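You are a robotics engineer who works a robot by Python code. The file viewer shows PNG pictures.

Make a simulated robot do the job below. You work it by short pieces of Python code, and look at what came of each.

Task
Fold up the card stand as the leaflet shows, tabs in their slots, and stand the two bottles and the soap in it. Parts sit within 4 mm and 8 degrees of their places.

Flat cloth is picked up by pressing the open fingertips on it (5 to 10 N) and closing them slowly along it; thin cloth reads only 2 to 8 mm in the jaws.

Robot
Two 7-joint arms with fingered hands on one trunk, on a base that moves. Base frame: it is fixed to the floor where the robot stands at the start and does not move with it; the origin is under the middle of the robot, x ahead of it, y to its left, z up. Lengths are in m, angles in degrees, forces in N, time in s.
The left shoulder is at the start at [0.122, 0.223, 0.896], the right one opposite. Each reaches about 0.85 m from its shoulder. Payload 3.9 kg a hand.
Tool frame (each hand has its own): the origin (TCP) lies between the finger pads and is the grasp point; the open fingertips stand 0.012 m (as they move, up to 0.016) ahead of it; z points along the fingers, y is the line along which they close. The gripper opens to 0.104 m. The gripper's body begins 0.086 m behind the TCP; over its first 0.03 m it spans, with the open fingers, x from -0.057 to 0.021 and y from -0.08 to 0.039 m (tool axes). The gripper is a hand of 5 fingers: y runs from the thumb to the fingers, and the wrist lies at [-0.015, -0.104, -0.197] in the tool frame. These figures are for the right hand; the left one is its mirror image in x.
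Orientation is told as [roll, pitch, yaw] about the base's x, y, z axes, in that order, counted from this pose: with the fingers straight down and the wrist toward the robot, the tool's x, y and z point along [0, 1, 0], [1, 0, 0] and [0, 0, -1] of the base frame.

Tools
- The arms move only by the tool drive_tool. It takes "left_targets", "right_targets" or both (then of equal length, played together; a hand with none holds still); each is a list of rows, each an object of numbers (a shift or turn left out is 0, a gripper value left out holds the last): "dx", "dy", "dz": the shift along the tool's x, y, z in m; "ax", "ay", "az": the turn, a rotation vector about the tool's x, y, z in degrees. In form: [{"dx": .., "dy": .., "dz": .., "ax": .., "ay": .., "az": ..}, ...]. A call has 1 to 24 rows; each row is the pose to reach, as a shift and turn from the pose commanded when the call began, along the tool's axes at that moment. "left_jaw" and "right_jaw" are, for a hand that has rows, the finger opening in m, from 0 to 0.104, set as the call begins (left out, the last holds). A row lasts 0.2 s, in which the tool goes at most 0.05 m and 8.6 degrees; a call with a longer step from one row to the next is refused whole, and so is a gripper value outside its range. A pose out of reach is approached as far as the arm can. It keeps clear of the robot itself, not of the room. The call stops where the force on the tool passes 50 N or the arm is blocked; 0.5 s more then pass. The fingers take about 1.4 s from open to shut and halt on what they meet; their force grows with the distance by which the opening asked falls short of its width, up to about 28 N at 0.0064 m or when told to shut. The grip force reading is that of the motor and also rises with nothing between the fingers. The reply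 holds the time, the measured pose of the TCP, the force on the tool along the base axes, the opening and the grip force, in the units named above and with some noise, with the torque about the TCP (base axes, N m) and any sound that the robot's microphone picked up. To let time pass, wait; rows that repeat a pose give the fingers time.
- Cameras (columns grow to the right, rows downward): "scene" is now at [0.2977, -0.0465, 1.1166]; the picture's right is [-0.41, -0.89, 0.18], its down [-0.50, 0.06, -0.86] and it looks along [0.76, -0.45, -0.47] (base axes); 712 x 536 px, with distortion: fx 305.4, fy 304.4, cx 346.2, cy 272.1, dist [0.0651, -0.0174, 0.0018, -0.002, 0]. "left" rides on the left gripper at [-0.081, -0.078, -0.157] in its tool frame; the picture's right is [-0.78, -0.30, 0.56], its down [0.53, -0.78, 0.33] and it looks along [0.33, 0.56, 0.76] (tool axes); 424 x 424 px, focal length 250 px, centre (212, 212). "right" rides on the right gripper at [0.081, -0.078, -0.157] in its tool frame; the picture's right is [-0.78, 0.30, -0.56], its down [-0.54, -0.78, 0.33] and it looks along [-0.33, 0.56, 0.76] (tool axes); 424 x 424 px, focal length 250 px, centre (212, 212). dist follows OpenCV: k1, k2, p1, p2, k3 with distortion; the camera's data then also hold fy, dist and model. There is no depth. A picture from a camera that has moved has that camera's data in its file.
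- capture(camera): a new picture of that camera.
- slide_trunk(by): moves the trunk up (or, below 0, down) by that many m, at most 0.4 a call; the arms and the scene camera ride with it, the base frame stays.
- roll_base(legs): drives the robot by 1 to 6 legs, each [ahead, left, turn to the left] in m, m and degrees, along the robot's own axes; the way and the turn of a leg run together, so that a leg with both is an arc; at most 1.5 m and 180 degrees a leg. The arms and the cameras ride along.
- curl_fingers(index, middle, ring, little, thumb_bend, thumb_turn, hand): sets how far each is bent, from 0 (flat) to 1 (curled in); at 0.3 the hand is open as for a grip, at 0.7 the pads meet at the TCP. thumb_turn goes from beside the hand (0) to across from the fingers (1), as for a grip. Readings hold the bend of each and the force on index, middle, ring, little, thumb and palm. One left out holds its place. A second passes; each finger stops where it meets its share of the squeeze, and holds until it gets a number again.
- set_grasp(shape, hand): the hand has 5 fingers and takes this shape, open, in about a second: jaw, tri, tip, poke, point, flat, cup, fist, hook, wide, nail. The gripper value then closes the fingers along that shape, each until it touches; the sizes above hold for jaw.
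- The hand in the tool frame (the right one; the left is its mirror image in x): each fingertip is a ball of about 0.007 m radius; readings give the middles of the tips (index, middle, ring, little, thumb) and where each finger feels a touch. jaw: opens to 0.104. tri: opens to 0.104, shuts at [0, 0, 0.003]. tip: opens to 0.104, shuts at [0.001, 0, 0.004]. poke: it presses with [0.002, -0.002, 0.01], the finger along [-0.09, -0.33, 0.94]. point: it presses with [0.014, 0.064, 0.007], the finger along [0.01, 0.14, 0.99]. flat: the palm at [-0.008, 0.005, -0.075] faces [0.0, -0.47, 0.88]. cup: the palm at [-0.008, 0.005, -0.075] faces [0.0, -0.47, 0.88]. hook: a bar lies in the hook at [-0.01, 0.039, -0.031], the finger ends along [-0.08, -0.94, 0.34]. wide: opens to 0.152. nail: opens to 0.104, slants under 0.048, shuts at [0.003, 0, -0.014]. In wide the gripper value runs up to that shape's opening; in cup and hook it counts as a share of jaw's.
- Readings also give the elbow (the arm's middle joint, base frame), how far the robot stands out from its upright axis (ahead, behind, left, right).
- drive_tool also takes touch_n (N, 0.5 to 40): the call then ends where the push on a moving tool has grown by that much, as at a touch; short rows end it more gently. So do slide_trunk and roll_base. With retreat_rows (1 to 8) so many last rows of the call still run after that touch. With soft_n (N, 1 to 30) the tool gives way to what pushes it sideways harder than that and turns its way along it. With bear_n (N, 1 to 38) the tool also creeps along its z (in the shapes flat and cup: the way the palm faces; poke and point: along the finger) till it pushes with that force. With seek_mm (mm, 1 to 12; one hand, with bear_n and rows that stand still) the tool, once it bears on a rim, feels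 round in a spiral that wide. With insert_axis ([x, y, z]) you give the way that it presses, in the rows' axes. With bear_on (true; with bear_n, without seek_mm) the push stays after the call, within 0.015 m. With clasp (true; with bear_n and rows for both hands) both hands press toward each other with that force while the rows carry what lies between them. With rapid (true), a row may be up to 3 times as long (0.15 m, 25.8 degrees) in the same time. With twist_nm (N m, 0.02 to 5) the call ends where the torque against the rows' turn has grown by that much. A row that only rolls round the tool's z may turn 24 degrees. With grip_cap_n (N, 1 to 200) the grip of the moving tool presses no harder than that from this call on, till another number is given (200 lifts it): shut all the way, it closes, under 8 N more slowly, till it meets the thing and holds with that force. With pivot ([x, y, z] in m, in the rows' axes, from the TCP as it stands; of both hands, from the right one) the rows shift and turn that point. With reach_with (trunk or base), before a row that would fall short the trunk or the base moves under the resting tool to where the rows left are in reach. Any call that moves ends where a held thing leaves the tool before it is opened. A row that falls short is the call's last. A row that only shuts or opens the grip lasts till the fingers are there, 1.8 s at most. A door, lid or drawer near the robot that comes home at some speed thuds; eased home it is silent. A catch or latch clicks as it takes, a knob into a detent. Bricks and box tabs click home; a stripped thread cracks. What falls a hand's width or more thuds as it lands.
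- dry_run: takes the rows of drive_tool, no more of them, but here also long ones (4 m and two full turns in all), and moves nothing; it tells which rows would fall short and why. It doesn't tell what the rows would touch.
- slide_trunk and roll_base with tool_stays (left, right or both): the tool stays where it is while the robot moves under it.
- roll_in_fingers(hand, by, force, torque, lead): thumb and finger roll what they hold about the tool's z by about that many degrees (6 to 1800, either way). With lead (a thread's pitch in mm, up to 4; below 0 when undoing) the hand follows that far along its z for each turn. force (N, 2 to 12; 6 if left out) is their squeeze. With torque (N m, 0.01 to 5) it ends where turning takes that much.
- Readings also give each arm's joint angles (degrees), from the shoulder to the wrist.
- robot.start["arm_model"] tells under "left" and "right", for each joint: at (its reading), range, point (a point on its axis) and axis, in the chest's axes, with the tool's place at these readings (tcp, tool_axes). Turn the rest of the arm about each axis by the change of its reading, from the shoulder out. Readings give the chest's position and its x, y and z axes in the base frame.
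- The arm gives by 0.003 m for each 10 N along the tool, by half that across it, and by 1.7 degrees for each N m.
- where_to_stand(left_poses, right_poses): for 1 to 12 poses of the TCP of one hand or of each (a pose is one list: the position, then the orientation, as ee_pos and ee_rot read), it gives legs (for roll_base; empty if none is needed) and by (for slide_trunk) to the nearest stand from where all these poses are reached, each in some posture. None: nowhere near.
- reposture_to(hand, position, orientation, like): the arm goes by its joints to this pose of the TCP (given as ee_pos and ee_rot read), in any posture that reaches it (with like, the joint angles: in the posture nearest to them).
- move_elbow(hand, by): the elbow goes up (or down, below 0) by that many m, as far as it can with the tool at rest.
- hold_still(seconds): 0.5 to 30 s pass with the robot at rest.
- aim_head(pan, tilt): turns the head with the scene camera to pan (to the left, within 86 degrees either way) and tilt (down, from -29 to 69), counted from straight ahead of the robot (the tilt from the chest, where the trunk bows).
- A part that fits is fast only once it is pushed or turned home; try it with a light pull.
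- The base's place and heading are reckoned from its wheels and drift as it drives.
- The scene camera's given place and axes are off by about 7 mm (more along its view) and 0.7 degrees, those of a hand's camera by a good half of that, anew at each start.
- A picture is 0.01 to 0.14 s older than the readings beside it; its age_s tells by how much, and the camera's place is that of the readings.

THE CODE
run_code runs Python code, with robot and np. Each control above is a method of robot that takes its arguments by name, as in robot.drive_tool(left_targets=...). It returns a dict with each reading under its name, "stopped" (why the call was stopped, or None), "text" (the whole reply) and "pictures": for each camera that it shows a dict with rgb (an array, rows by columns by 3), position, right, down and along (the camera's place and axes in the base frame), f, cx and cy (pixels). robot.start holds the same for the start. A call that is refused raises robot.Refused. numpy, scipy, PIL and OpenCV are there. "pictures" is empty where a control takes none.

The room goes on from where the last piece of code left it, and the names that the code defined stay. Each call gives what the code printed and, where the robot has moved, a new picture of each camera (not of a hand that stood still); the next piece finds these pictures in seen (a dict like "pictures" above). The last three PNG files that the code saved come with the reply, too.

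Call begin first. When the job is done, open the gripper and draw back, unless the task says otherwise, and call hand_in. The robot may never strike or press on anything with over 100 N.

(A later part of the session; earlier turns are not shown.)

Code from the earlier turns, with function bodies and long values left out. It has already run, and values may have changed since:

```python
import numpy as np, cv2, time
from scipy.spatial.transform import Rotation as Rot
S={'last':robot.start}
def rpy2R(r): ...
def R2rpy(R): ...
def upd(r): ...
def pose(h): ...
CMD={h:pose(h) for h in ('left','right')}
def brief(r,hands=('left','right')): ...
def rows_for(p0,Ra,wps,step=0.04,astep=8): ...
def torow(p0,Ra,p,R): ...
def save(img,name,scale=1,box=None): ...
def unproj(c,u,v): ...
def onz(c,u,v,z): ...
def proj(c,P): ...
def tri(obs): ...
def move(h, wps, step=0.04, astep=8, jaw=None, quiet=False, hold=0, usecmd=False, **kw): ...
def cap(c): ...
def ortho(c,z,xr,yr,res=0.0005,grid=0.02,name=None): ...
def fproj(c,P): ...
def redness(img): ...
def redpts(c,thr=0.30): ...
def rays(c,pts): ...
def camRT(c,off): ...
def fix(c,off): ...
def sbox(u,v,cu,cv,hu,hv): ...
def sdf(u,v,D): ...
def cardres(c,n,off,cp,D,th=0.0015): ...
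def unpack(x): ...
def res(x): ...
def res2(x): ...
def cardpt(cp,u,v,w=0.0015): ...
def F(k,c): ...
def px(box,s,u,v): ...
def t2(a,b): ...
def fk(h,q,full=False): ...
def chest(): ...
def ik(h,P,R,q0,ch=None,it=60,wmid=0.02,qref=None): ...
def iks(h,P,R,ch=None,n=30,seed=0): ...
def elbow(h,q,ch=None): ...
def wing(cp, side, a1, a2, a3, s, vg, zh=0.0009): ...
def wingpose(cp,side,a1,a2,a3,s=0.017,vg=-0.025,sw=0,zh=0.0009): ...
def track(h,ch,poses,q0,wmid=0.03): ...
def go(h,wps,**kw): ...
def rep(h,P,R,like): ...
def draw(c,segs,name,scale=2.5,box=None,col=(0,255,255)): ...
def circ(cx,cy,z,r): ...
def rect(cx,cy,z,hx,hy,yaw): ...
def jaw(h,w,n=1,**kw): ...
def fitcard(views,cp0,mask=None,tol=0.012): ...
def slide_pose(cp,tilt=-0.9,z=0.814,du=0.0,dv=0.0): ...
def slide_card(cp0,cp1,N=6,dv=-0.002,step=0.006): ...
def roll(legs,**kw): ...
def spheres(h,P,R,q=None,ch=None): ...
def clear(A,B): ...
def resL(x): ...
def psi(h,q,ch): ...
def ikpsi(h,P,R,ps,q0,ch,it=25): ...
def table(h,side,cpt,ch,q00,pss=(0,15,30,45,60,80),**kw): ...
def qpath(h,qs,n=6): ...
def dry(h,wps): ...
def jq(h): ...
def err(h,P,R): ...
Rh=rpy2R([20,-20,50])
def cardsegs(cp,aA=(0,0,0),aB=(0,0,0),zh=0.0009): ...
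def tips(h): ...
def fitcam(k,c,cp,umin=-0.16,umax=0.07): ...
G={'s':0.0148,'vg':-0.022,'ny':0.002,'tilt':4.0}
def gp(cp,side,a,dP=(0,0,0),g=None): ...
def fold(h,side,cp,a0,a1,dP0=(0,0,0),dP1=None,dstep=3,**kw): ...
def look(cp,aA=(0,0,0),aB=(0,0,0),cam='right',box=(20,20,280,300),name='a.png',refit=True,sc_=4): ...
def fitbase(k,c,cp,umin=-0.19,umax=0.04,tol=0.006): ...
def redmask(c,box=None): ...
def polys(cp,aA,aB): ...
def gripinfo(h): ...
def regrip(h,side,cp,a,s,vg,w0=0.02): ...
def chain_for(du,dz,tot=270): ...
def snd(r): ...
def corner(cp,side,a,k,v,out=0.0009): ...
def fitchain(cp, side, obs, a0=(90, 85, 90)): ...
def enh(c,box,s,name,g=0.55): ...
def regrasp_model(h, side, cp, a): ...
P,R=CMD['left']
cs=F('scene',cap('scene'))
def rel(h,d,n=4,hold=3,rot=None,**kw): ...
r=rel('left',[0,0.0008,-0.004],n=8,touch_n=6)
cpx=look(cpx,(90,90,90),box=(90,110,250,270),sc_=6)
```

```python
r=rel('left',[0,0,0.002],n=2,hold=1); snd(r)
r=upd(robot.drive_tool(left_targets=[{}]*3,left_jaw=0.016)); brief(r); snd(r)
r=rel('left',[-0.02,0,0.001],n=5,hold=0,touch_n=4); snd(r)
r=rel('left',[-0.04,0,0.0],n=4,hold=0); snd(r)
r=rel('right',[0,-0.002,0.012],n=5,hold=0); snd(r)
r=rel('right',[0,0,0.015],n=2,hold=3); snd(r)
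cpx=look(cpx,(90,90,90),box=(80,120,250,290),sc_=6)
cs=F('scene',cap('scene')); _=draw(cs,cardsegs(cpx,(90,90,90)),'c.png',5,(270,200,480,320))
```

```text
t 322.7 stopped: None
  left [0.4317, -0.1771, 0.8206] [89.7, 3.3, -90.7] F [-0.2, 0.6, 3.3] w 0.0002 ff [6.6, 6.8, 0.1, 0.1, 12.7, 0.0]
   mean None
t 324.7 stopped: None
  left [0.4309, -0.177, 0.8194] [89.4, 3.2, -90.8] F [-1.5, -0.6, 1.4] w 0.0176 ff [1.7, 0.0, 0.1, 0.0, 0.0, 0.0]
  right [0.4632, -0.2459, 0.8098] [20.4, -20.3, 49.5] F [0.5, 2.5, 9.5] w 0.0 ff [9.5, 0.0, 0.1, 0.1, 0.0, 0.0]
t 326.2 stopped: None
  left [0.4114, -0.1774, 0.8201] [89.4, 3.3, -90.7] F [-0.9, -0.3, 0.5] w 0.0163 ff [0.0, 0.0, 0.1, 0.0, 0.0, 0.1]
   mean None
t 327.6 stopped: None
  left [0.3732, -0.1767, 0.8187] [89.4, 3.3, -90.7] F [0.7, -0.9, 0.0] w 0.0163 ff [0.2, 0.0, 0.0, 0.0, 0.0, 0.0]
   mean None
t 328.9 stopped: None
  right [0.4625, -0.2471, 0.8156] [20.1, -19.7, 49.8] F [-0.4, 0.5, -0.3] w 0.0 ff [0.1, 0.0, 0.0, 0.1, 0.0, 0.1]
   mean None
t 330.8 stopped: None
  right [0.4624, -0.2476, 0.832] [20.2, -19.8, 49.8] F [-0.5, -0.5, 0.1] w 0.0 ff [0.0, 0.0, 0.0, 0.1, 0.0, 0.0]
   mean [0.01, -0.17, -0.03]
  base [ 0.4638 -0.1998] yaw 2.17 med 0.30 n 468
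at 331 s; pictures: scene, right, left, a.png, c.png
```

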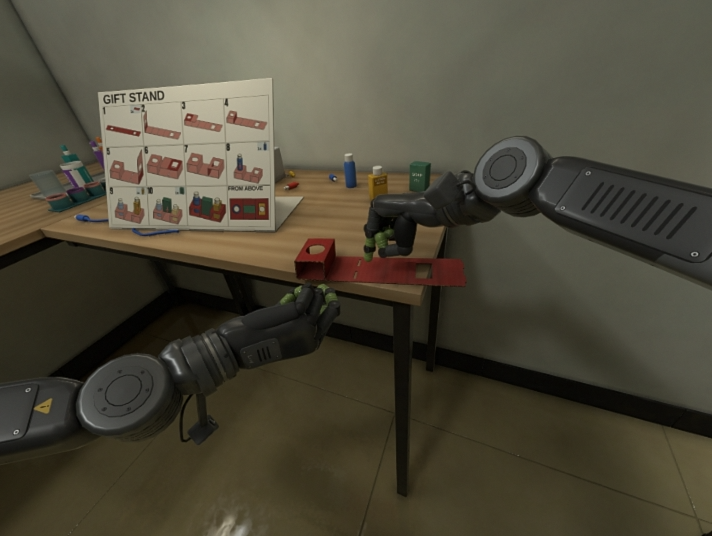

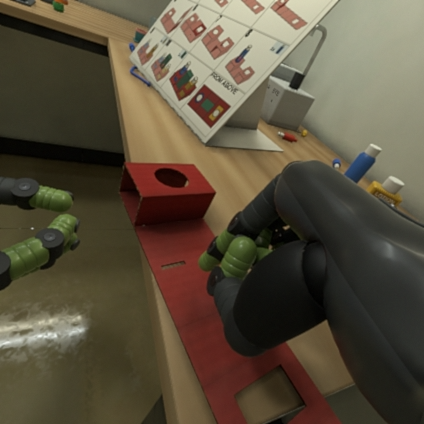

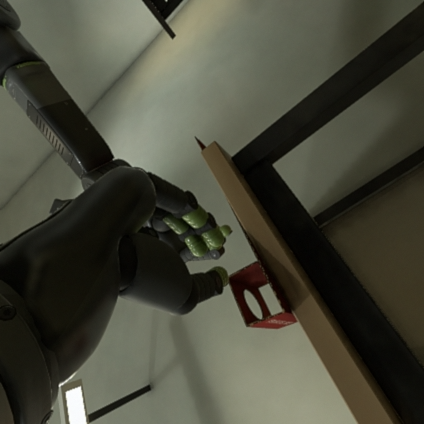

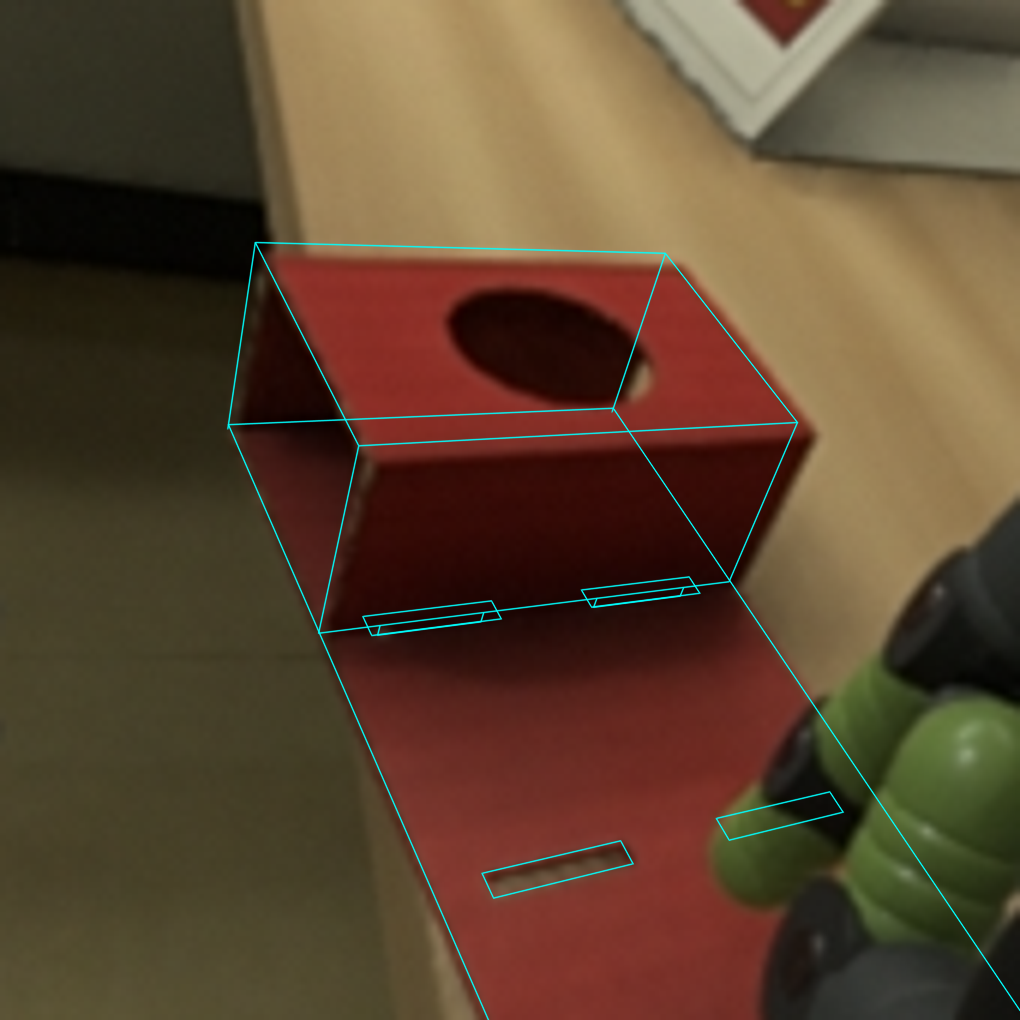

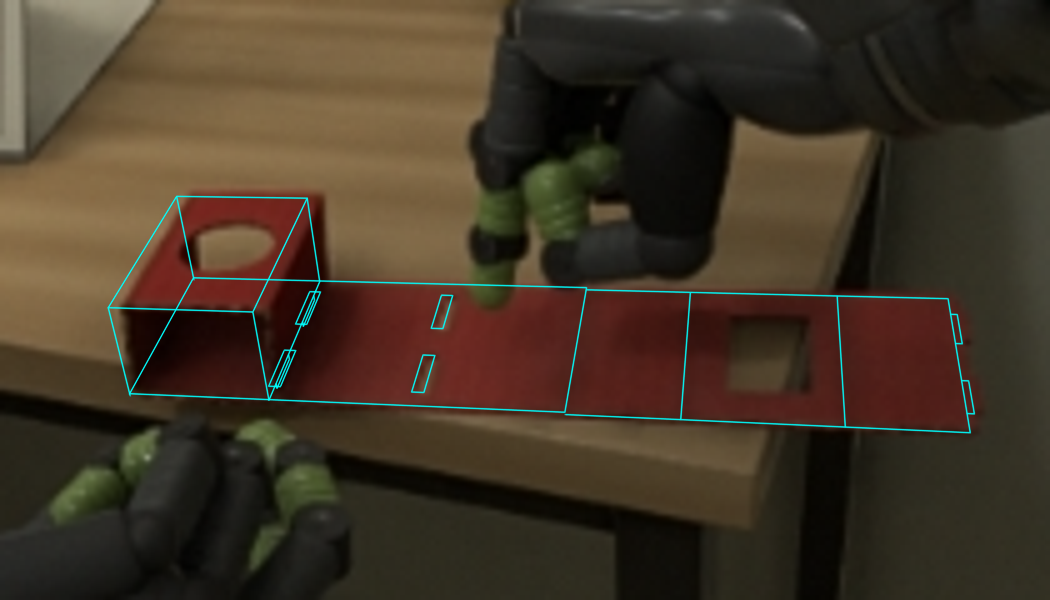

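```python
ar=fitchain(cpx,1,[(S['c'],(80,120),6,[(1,1,680,263),(2,1,818,433),(3,1,737,585),(1,-1,270,253),(2,-1,372,463),(3,-1,323,635)])])
ar2=fitchain(cpx,1,[(S['c'],(80,120),6,[(1,1,680,263),(2,1,818,433),(3,1,737,585),(1,-1,270,253),(2,-1,372,463),(3,-1,323,635)]),(cs,(270,200),5,[(1,1,188,191),(2,1,325,193),(3,1,330,280),(1,-1,120,305),(2,-1,268,308),(3,-1,272,398),(0,-1,132,393)])])
l=cap('left'); enh(l,(200,230,330,350),8,'a.png',0.6)
```

```text
angles [97.9 80.3 98. ] sum 276.3 rms px 0.45 edge u 0.0229 z 0.0028 []
angles [97.6 81.  97.5] sum 276.1 rms px 0.44 edge u 0.0230 z 0.0026 [ 0.4049 -0.2235]
at 331 s; pictures: a.png
```

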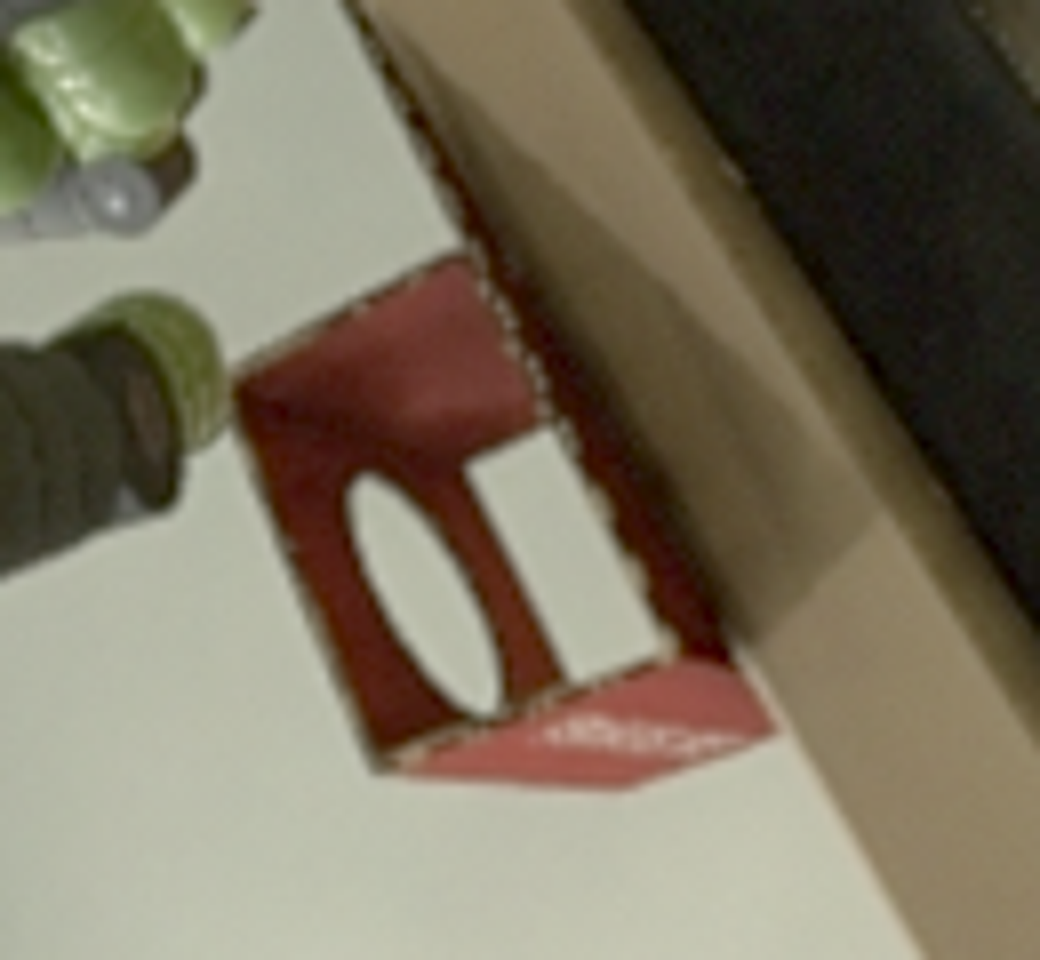

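```python
cpA=cpx.copy()
Ph=cardpt(cpA,-0.05,0.002); Ph[2]=0.817
r=move('right',[(Ph,Rh)],step=0.006,quiet=True)
r=move('right',[(Ph-[0,0,0.014],Rh)],step=0.0012,touch_n=3,quiet=True)
r=upd(robot.drive_tool(right_targets=[{}]*6,bear_n=7)); brief(r,('right',))
cpA=look(cpA,(97,83,97),box=(80,110,250,280),sc_=5)
G.update(s=0.0145,vg=-0.026,tilt=0,ny=0.001)
P,R=gp(cpA,1,(90,90,90)); P=P+[0,-0.0035,0]; print(P,pose('left')[0])
r=move('left',[(P+[-0.035,0,0],R),(P,R)],step=0.005,touch_n=3,hold=2,jaw=0.018); print(err('left',P,R))
cpA=look(cpA,(97,83,97),box=(80,110,250,280),sc_=5)
```

```text
t 335.5 stopped: None
  right [0.4678, -0.2482, 0.8111] [19.9, -20.4, 49.9] F [-0.3, -0.7, 7.8] w 0.0 ff [7.7, 0.1, 0.1, 0.0, 0.0, 0.1]
  base [ 0.4628 -0.1987] yaw 1.79 med 0.36 n 600
[ 0.4361 -0.1801  0.8215] [ 0.372  -0.1777  0.8188]
t 338.7 stopped: None
  left [0.4356, -0.1786, 0.8222] [89.9, -0.1, -88.5] F [0.3, -0.5, 0.9] w 0.018 ff [0.1, 0.0, 0.0, 0.0, 0.0, 0.0]
(array([-0.5,  1.5,  0.7]), array([-0.1,  0.1, -0.3]))
  base [ 0.4664 -0.197 ] yaw 1.89 med 0.40 n 510
at 339 s; pictures: scene, right, left, a.png
```

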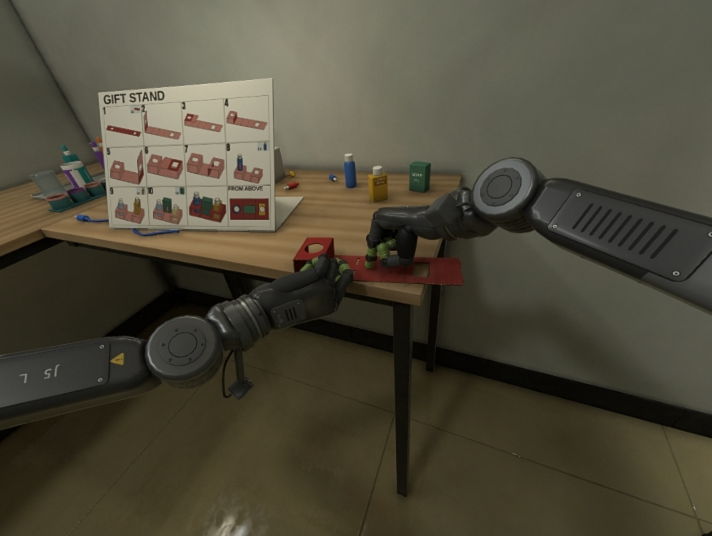

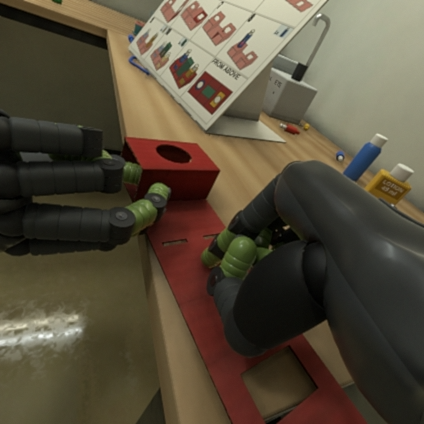

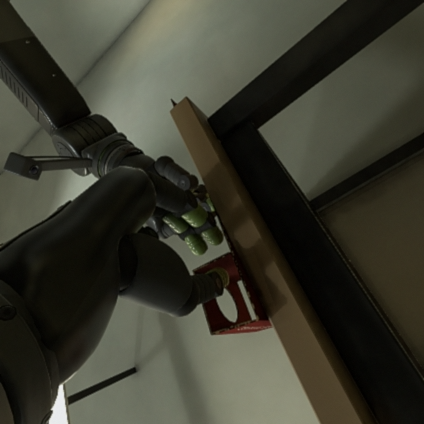

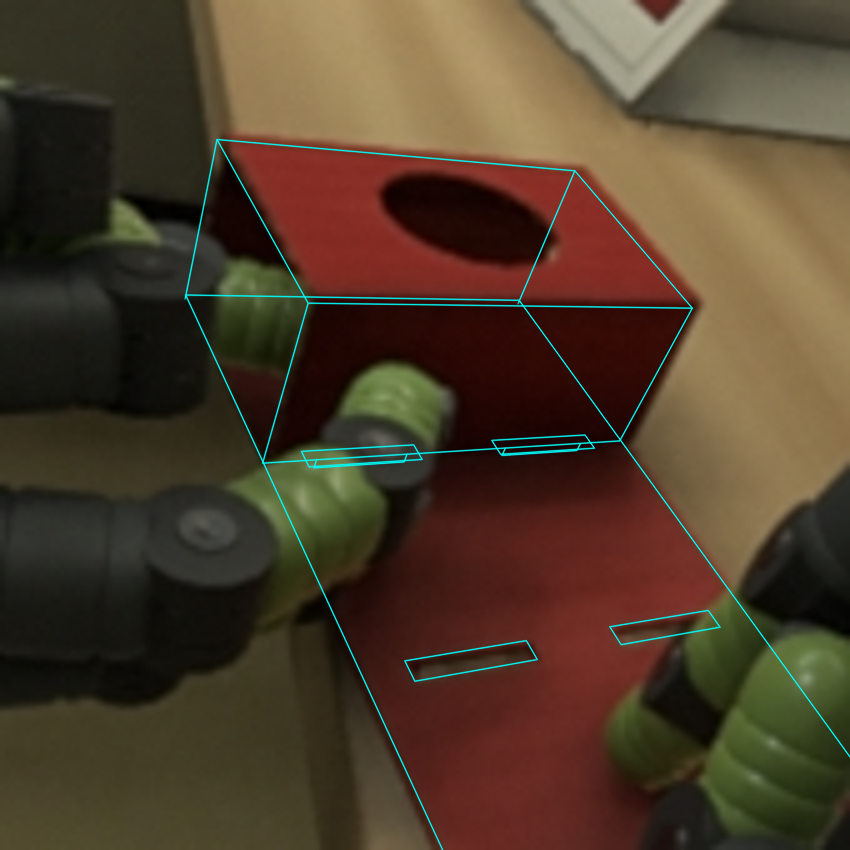

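```python
r=rel('left',[0.002,0.015,0.001],n=15,rot=np.array([-15.,0,0]),touch_n=4); snd(r); print(r['left_finger forces'])
cpA=look(cpA,(90,90,90),box=(80,110,250,280),sc_=5)
```

```text
t 343.3 stopped: None
  left [0.4379, -0.1656, 0.8235] [89.7, -14.9, -88.4] F [1.2, -0.5, 0.6] w 0.0181 ff [0.0, 0.1, 0.0, 0.0, 0.1, 0.0]
   mean [0.08, 0.04, -0.01]
[0.0, 0.1, 0.0, 0.0, 0.1, 0.0]
  base [ 0.466  -0.1976] yaw 1.70 med 0.44 n 571
at 343 s; pictures: scene, left, a.png
```

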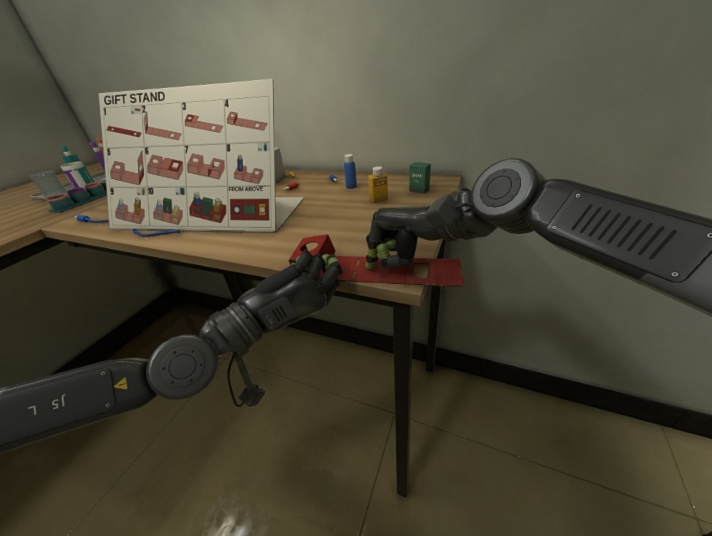

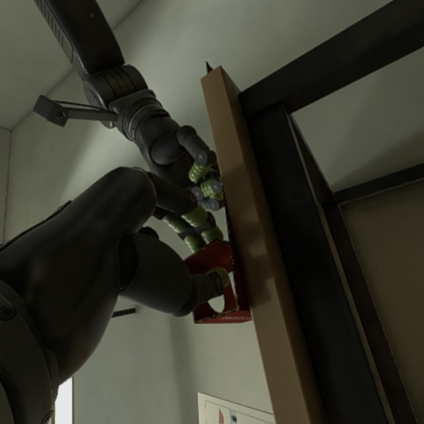

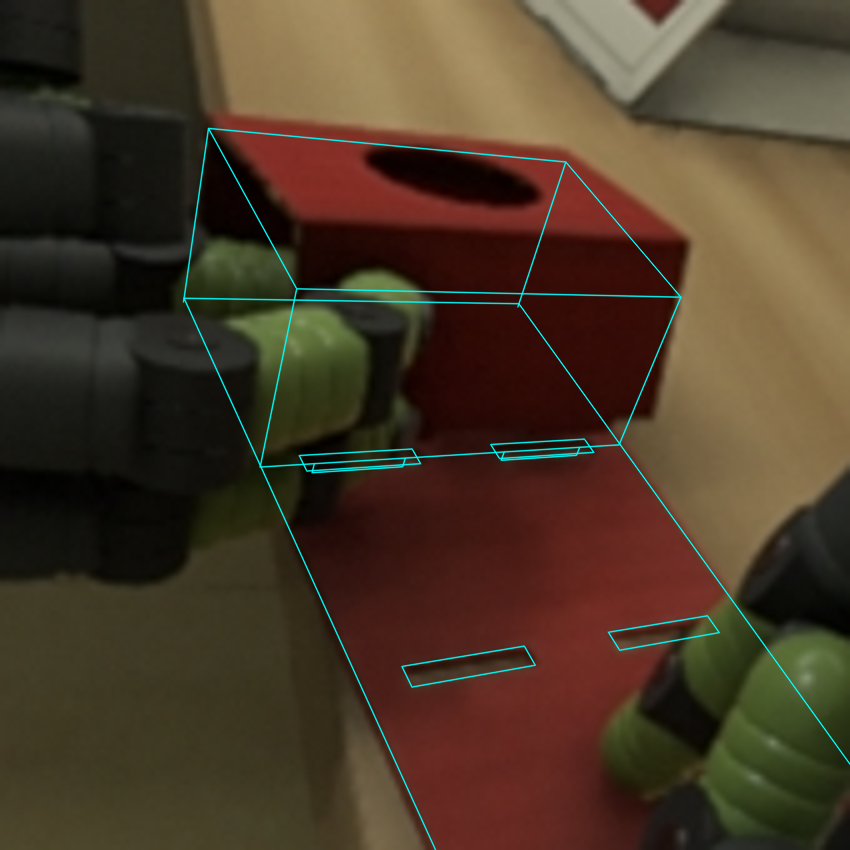

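```python
print(r['text'][-300:])
r=rel('left',[0.0,-0.008,0.004],n=8,touch_n=4); snd(r)
cpA=look(cpA,(88,82,87),box=(80,110,250,280),sc_=6)
cs=F('scene',cap('scene')); _=draw(cs,cardsegs(cpA,(88,82,87)),'c.png',8,(280,215,400,305))
```

```text
-260.0]
trunk travel left (down, up): [-0.046, 0.346]
robot x, y, heading: [-0.2642, -0.3525, -0.3]
stands out: [0.796, 0.457, 0.575, 0.329]
chest position: [-0.1692, -0.3523, 0.9063]
chest axes: [[0.9118, -0.0033, -0.4107], [0.003, 1.0, -0.0014], [0.4107, 0.0, 0.9118]]
head pan, tilt: [14.9, 12.0]
t 345.8 stopped: None
  left [0.437, -0.1728, 0.8271] [89.7, -14.9, -88.4] F [-0.1, 0.3, 0.0] w 0.0181 ff [0.0, 0.0, 0.0, 0.0, 0.0, 0.0]
   mean [0.16, 0.2, 0.32]
  base [ 0.4662 -0.1975] yaw 1.61 med 0.36 n 579
at 346 s; pictures: scene, left, a.png, c.png
```

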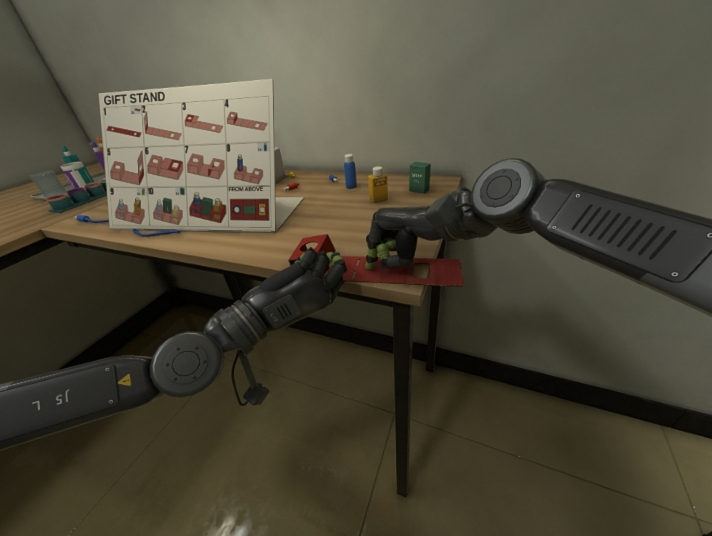

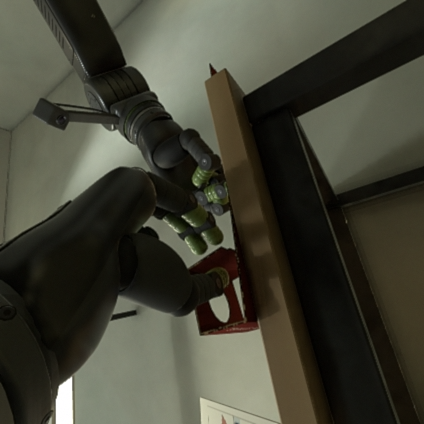

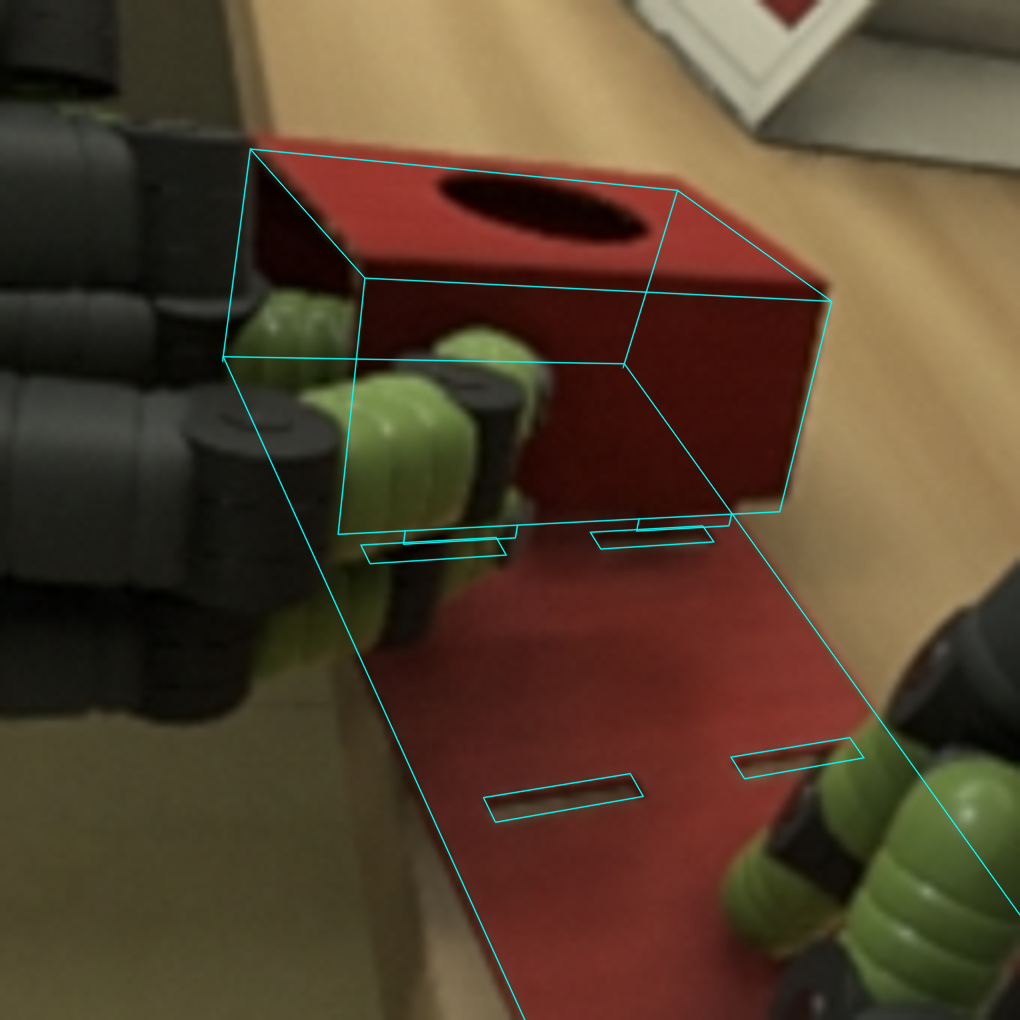

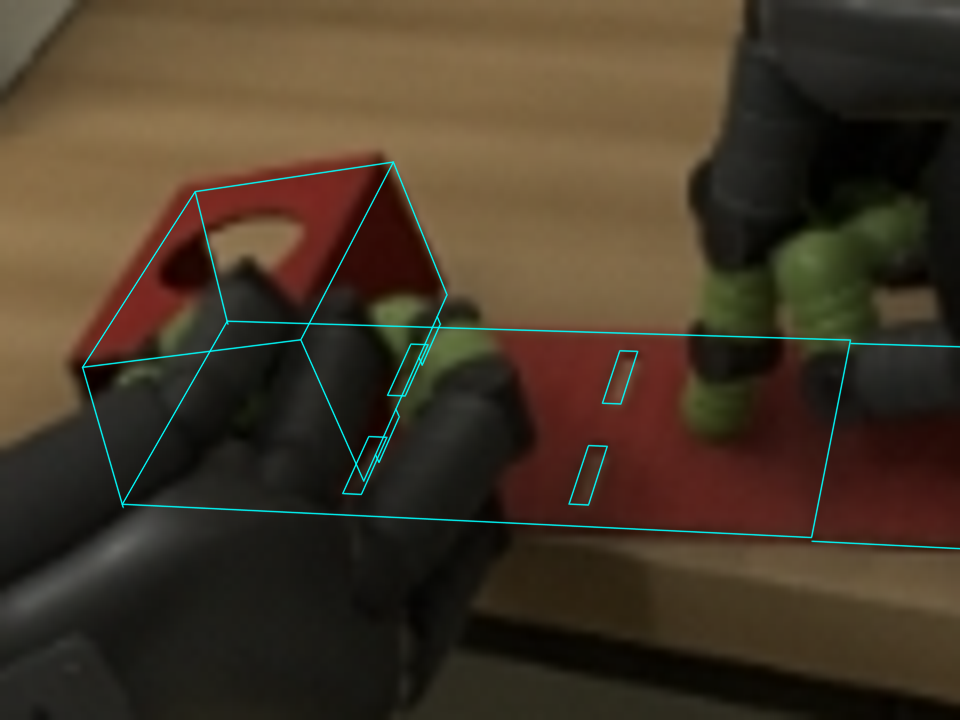

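```python
ar=fitchain(cpA,1,[(S['c'],(80,110),6,[(1,1,678,177),(2,1,830,284),(3,1,779,499),(1,-1,257,130),(2,-1,361,257)]),(cs,(280,215),8,[(1,1,184,186),(2,1,382,152),(3,1,446,290),(1,-1,68,362)])])
aa=regrip('left',1,cpA,(ar[0],ar[1],ar[2]+1),0.0135,-0.025,w0=0.012)
G.update(tilt=0)
w=[gp(cpA,1,(90,90,90),(0,0,0.009)),gp(cpA,1,(90,90,90),(0,0,0.006))]
r=move('left',w,usecmd=True,step=0.001,astep=1,hold=2,touch_n=4); print(err('left',*w[-1])); snd(r)
aa=chain_for(0,0.006)
cpx=look(cpA,aa,box=(90,110,250,270),sc_=6)
cs=F('scene',cap('scene')); _=draw(cs,cardsegs(cpx,aa),'c.png',8,(280,215,400,305))
```

```text
angles [85.1 83.5 88. ] sum 256.5 rms px 0.59 edge u 0.0198 z 0.0118 [ 0.0139 -0.1479]
approach None [-0.2 -1.1 -0.1] [-0.4  0.1 -0. ]
t 349.9 stopped: None
  left [0.4405, -0.1754, 0.8321] [89.9, -13.9, -88.5] F [0.3, -0.2, -0.1] w 0.0001 ff [7.6, 5.5, 0.0, 0.0, 13.3, 0.1]
  right [0.4681, -0.2492, 0.8089] [20.0, -20.4, 49.9] F [0.6, 0.1, 4.5] w 0.0 ff [4.5, 0.0, 0.0, 0.0, 0.0, 0.1]
tips [[-0.0082, 0.0052, 0.0047], [0.0096, 0.0053, 0.0033], [0.0005, -0.007, 0.0033]] tilt 0.3 ny 0.0009
t 354.1 stopped: None
  left [0.4422, -0.1765, 0.8295] [90.1, -0.2, -88.3] F [-0.1, 0.1, -1.1] w 0.0001 ff [7.4, 5.2, 0.0, 0.0, 13.0, 0.0]
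(array([ 1.6, -0.4,  1. ]), array([-0.2, -0.1,  0.1]))
  base [ 0.4658 -0.1978] yaw 1.97 med 0.43 n 570
at 354 s; pictures: scene, left, a.png, c.png
```

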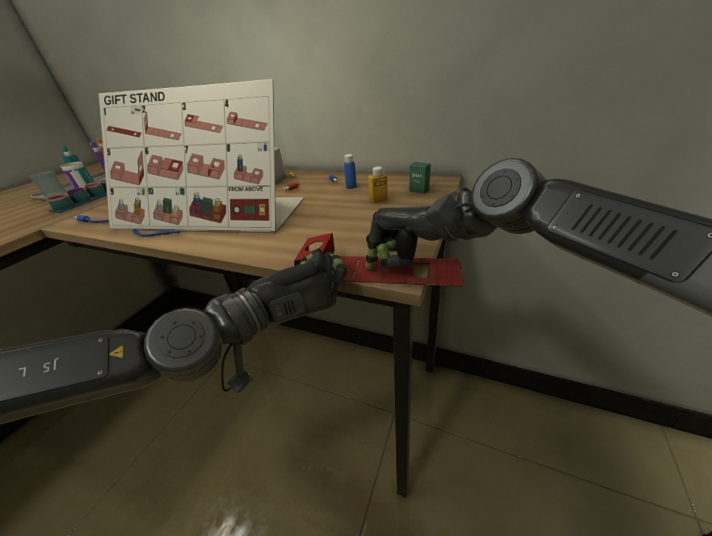

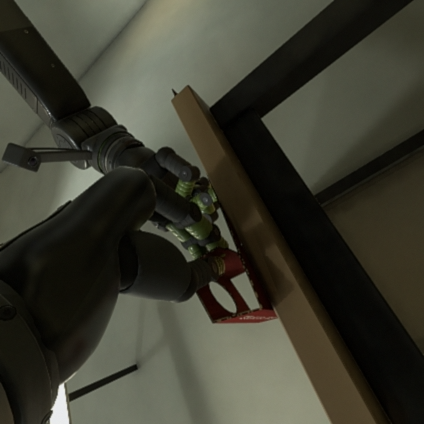

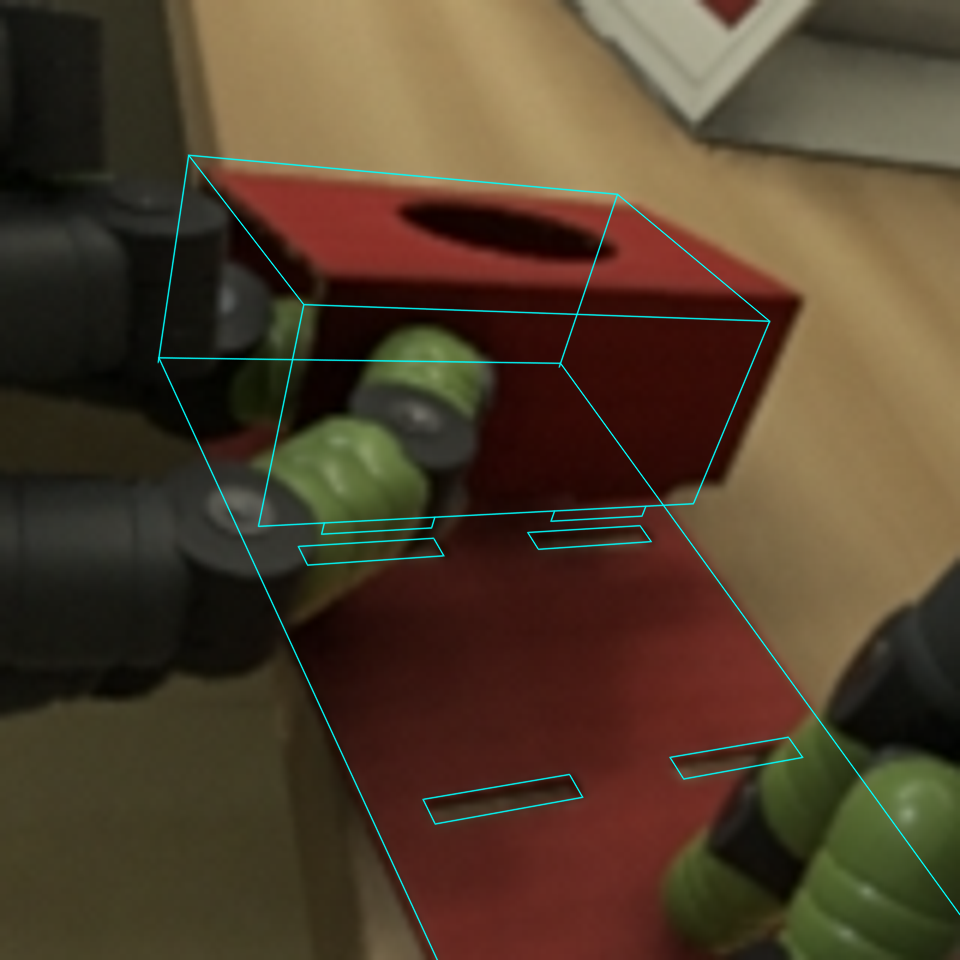

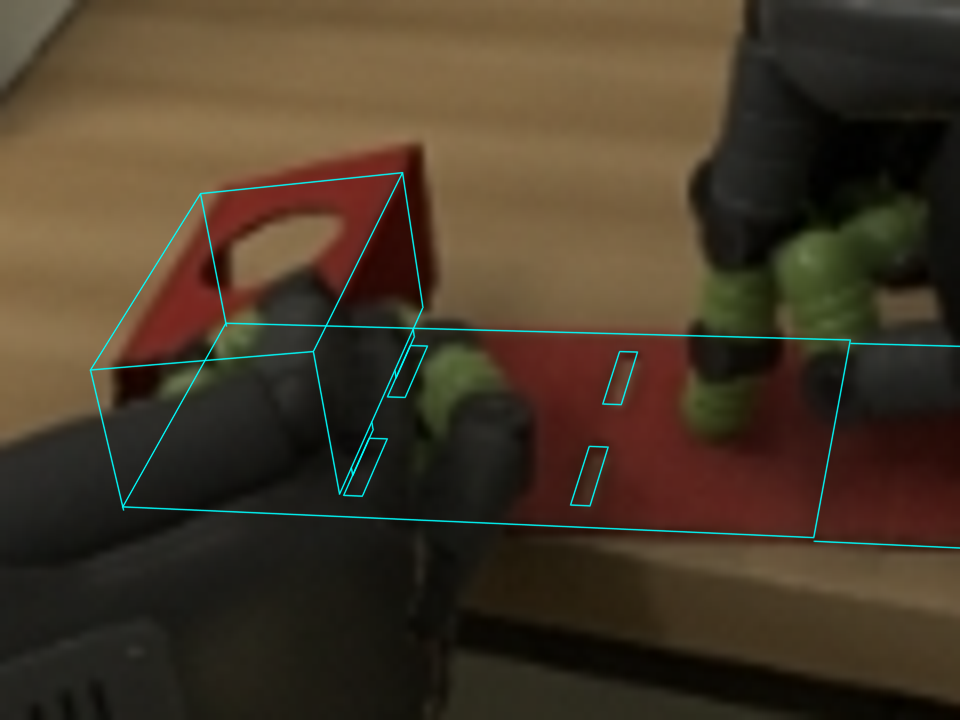

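```python
ar=fitchain(cpx,1,[(S['c'],(90,110),6,[(1,1,638,205),(2,1,804,297),(3,1,722,483),(2,-1,322,276)]),(cs,(280,215),8,[(1,1,218,187),(2,1,422,143),(3,1,438,280),(1,-1,113,370)])])
print(pose('left')[0],CMD['left'][0]); gripinfo('left')
hp=regrasp_model('left',1,cpx,ar)
w=[hp((90,90,90),(0,0,0.008)),hp((90,90,90),(0,0,0.005))]
print(w[-1][0]-CMD['left'][0])
r=move('left',w,usecmd=True,step=0.001,astep=1,hold=2,touch_n=4); print(err('left',*w[-1])); snd(r); brief(r,('right',))
aa=chain_for(0,0.005)
cpx=look(cpx,aa,box=(90,110,250,270),sc_=6)
cs=F('scene',cap('scene')); _=draw(cs,cardsegs(cpx,aa),'c.png',8,(280,215,400,305))
enh(S['c'],(130,165,230,225),10,'b.png')
```

```text
angles [ 99.8  64.5 107.7] sum 272.0 rms px 0.51 edge u 0.0209 z 0.0139 [ 0.076  -0.2234]
[ 0.4422 -0.1765  0.8295] [ 0.4406 -0.1761  0.8285]
tips [[-0.0082, 0.0052, 0.0047], [0.008, 0.0044, 0.0031], [0.0005, -0.007, 0.0033]] tilt -2.8 ny 0.0011
hand in wall frame (s,n,v) [ 0.02    0.0022 -0.0244]
[-0.0001  0.0035 -0.0075]
t 356.7 stopped: None
  left [0.442, -0.1725, 0.8208] [90.1, -2.2, -88.3] F [-0.2, -0.4, -0.3] w 0.0001 ff [7.2, 5.6, 0.0, 0.1, 12.8, 0.0]
(array([ 1.5,  0.1, -0.2]), array([-0.2, -0.1,  0.1]))
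t 356.7 stopped: None
  right [0.4682, -0.2493, 0.8089] [20.0, -20.4, 49.9] F [0.5, 1.7, 4.6] w 0.0 ff [4.7, 0.0, 0.1, 0.1, 0.1, 0.1]
  base [ 0.4654 -0.1976] yaw 2.08 med 0.41 n 592
at 357 s; pictures: scene, left, a.png, c.png, b.png
```

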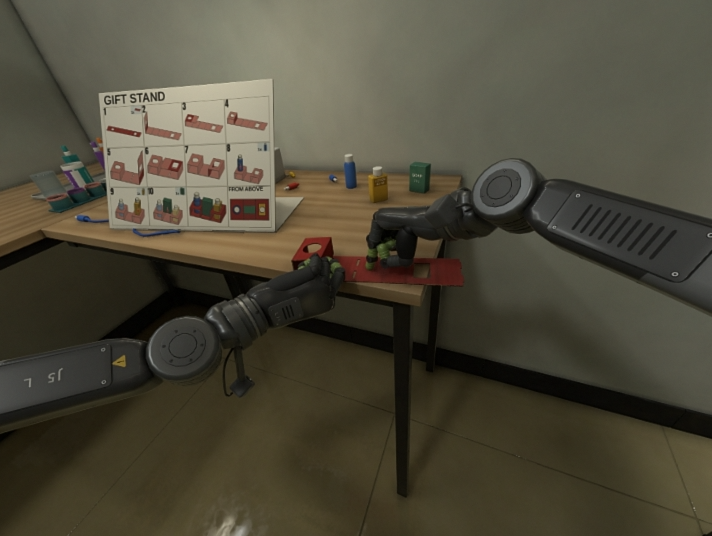

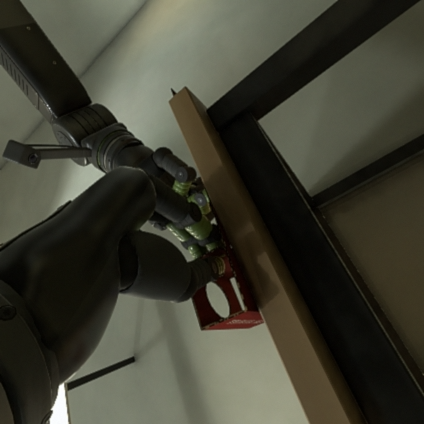

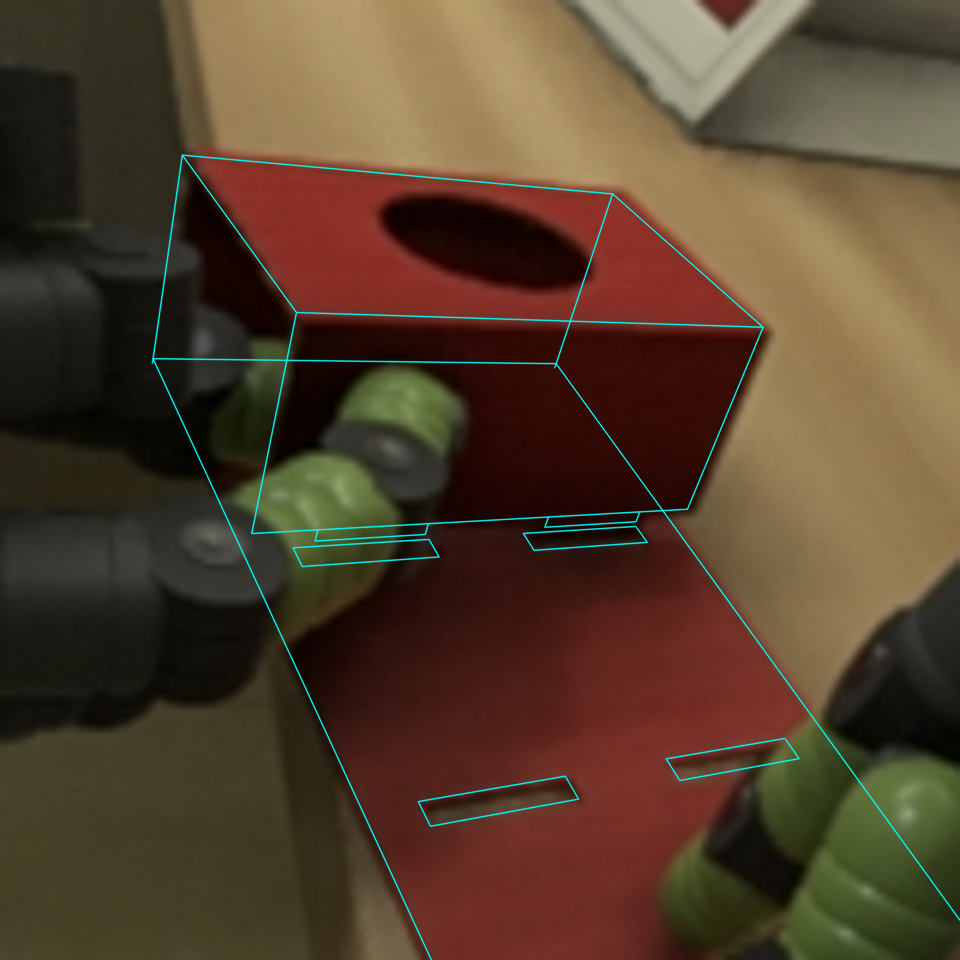

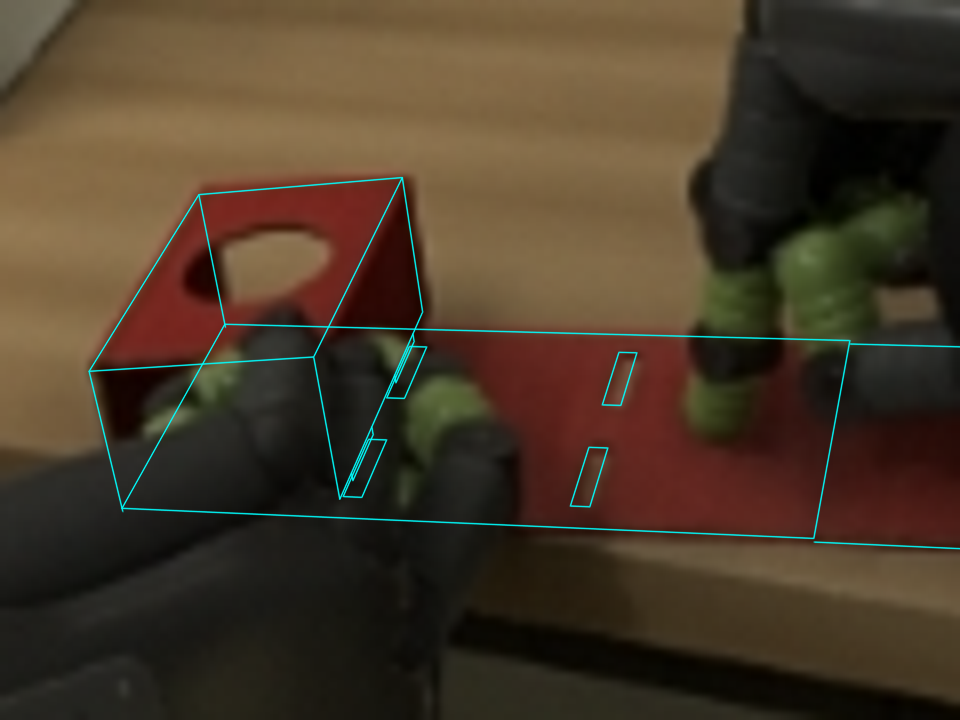

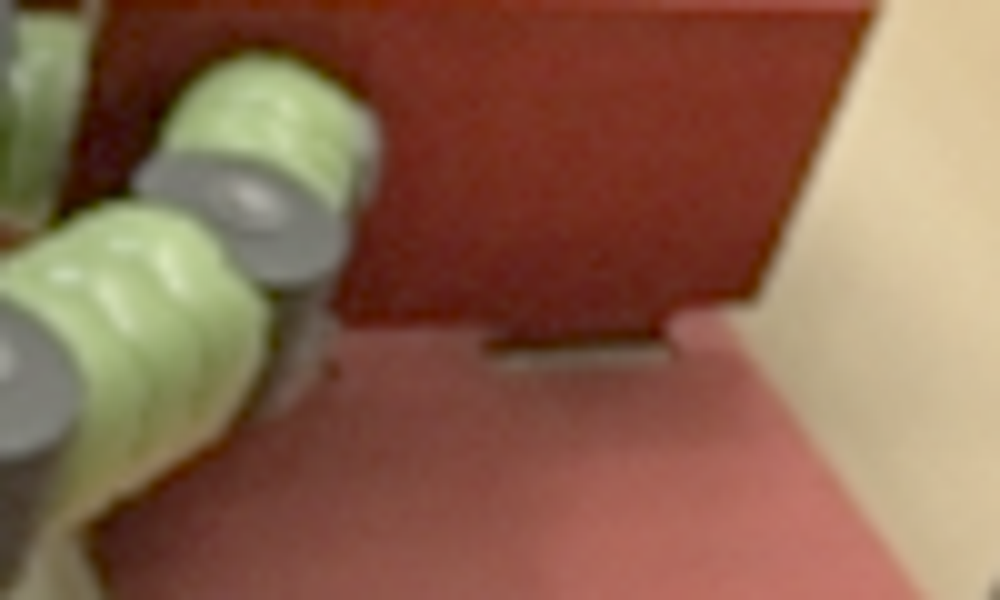

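```python
r=upd(robot.drive_tool(right_targets=[{}]*5,bear_n=7)); brief(r,('right',))
cpA=look(cpx,aa,box=(90,110,250,270),sc_=3)
G.update(s=0.0185,ny=0.0,tilt=2.0,vg=-0.0244)
dP=CMD['left'][0]-gp(cpA,1,aa)[0]; print(dP,err('left',*gp(cpA,1,aa)))
for a,d1 in (((88,68,100),dP),((88,62,60),dP*0.7),((90,50,20),dP*0.4),((110,25,8),dP*0),((129,10,6),dP*0)):
    r=fold('left',1,cpA,aa,a,dP0=dP,dP1=d1,touch_n=5,dstep=3); aa=a; dP=d1
    if r['stopped']: break
cpx=look(cpA,aa,box=(40,40,280,280),sc_=4)
cs=F('scene',cap('scene')); _=draw(cs,cardsegs(cpx,aa),'c.png',8,(280,190,400,305))
```

```text
t 357.9 stopped: None
  right [0.4679, -0.2493, 0.8088] [19.9, -20.4, 49.8] F [1.0, 0.2, 7.9] w 0.0 ff [7.0, 0.0, 0.0, 0.1, 0.0, 0.0]
  base [ 0.4657 -0.1973] yaw 1.91 med 0.37 n 567
[-0.      0.0017 -0.0015] (array([ 1.3,  1.4, -1.7]), array([-0.2, -0.1, -0.2]))
(88.0, 68.0, 100.0) stop: None [-0.3  0.1  0.3] [-0.1 -0.   0.3] F [-0.04, -0.46, -0.26] T [0.0, 0.0, -0.03] ff [7.5, 5.4, 0.0, 0.0, 13.1, 0.0] | hold [-0.2, -0.6, 7.4] 7.6
(88.0, 62.0, 60.0) stop: None [ 1.4 -0.2  0.2] [-0.2 -0.1  0.1] F [-0.12, 0.4, 0.22] T [-0.03, -0.03, -0.01] ff [7.0, 6.0, 0.1, 0.1, 13.0, 0.0] | hold [0.9, 0.2, 7.0] 7.2
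(90.0, 50.0, 20.0) stop: None [ 0.9 -2.1 -0.4] [-0.1 -0.1 -0.1] F [1.08, 0.59, -0.46] T [0.0, -0.01, -0.03] ff [6.5, 6.4, 0.0, 0.0, 12.8, 0.0] | hold [-0.6, -0.4, 8.0] 7.1
(110.0, 25.0, 8.0) stop: None [ 1.5 -0.4 -0.2] [-0.2 -0.2  0.1] F [-0.1, 0.73, -0.43] T [0.03, -0.02, 0.0] ff [6.7, 6.5, 0.1, 0.1, 13.0, 0.0] | hold [0.2, -0.5, 7.3] 7.0
(129.0, 10.0, 6.0) stop: None [1.8 0.7 0.5] [-0.1 -0.2  0.1] F [-0.39, 1.45, -0.48] T [-0.01, -0.03, -0.01] ff [6.6, 6.5, 0.1, 0.0, 13.1, 0.0] | hold [1.9, -0.5, 7.1] 7.2
  base [ 0.4659 -0.1971] yaw 1.97 med 0.34 n 563
at 372 s; pictures: scene, left, a.png, c.png
```

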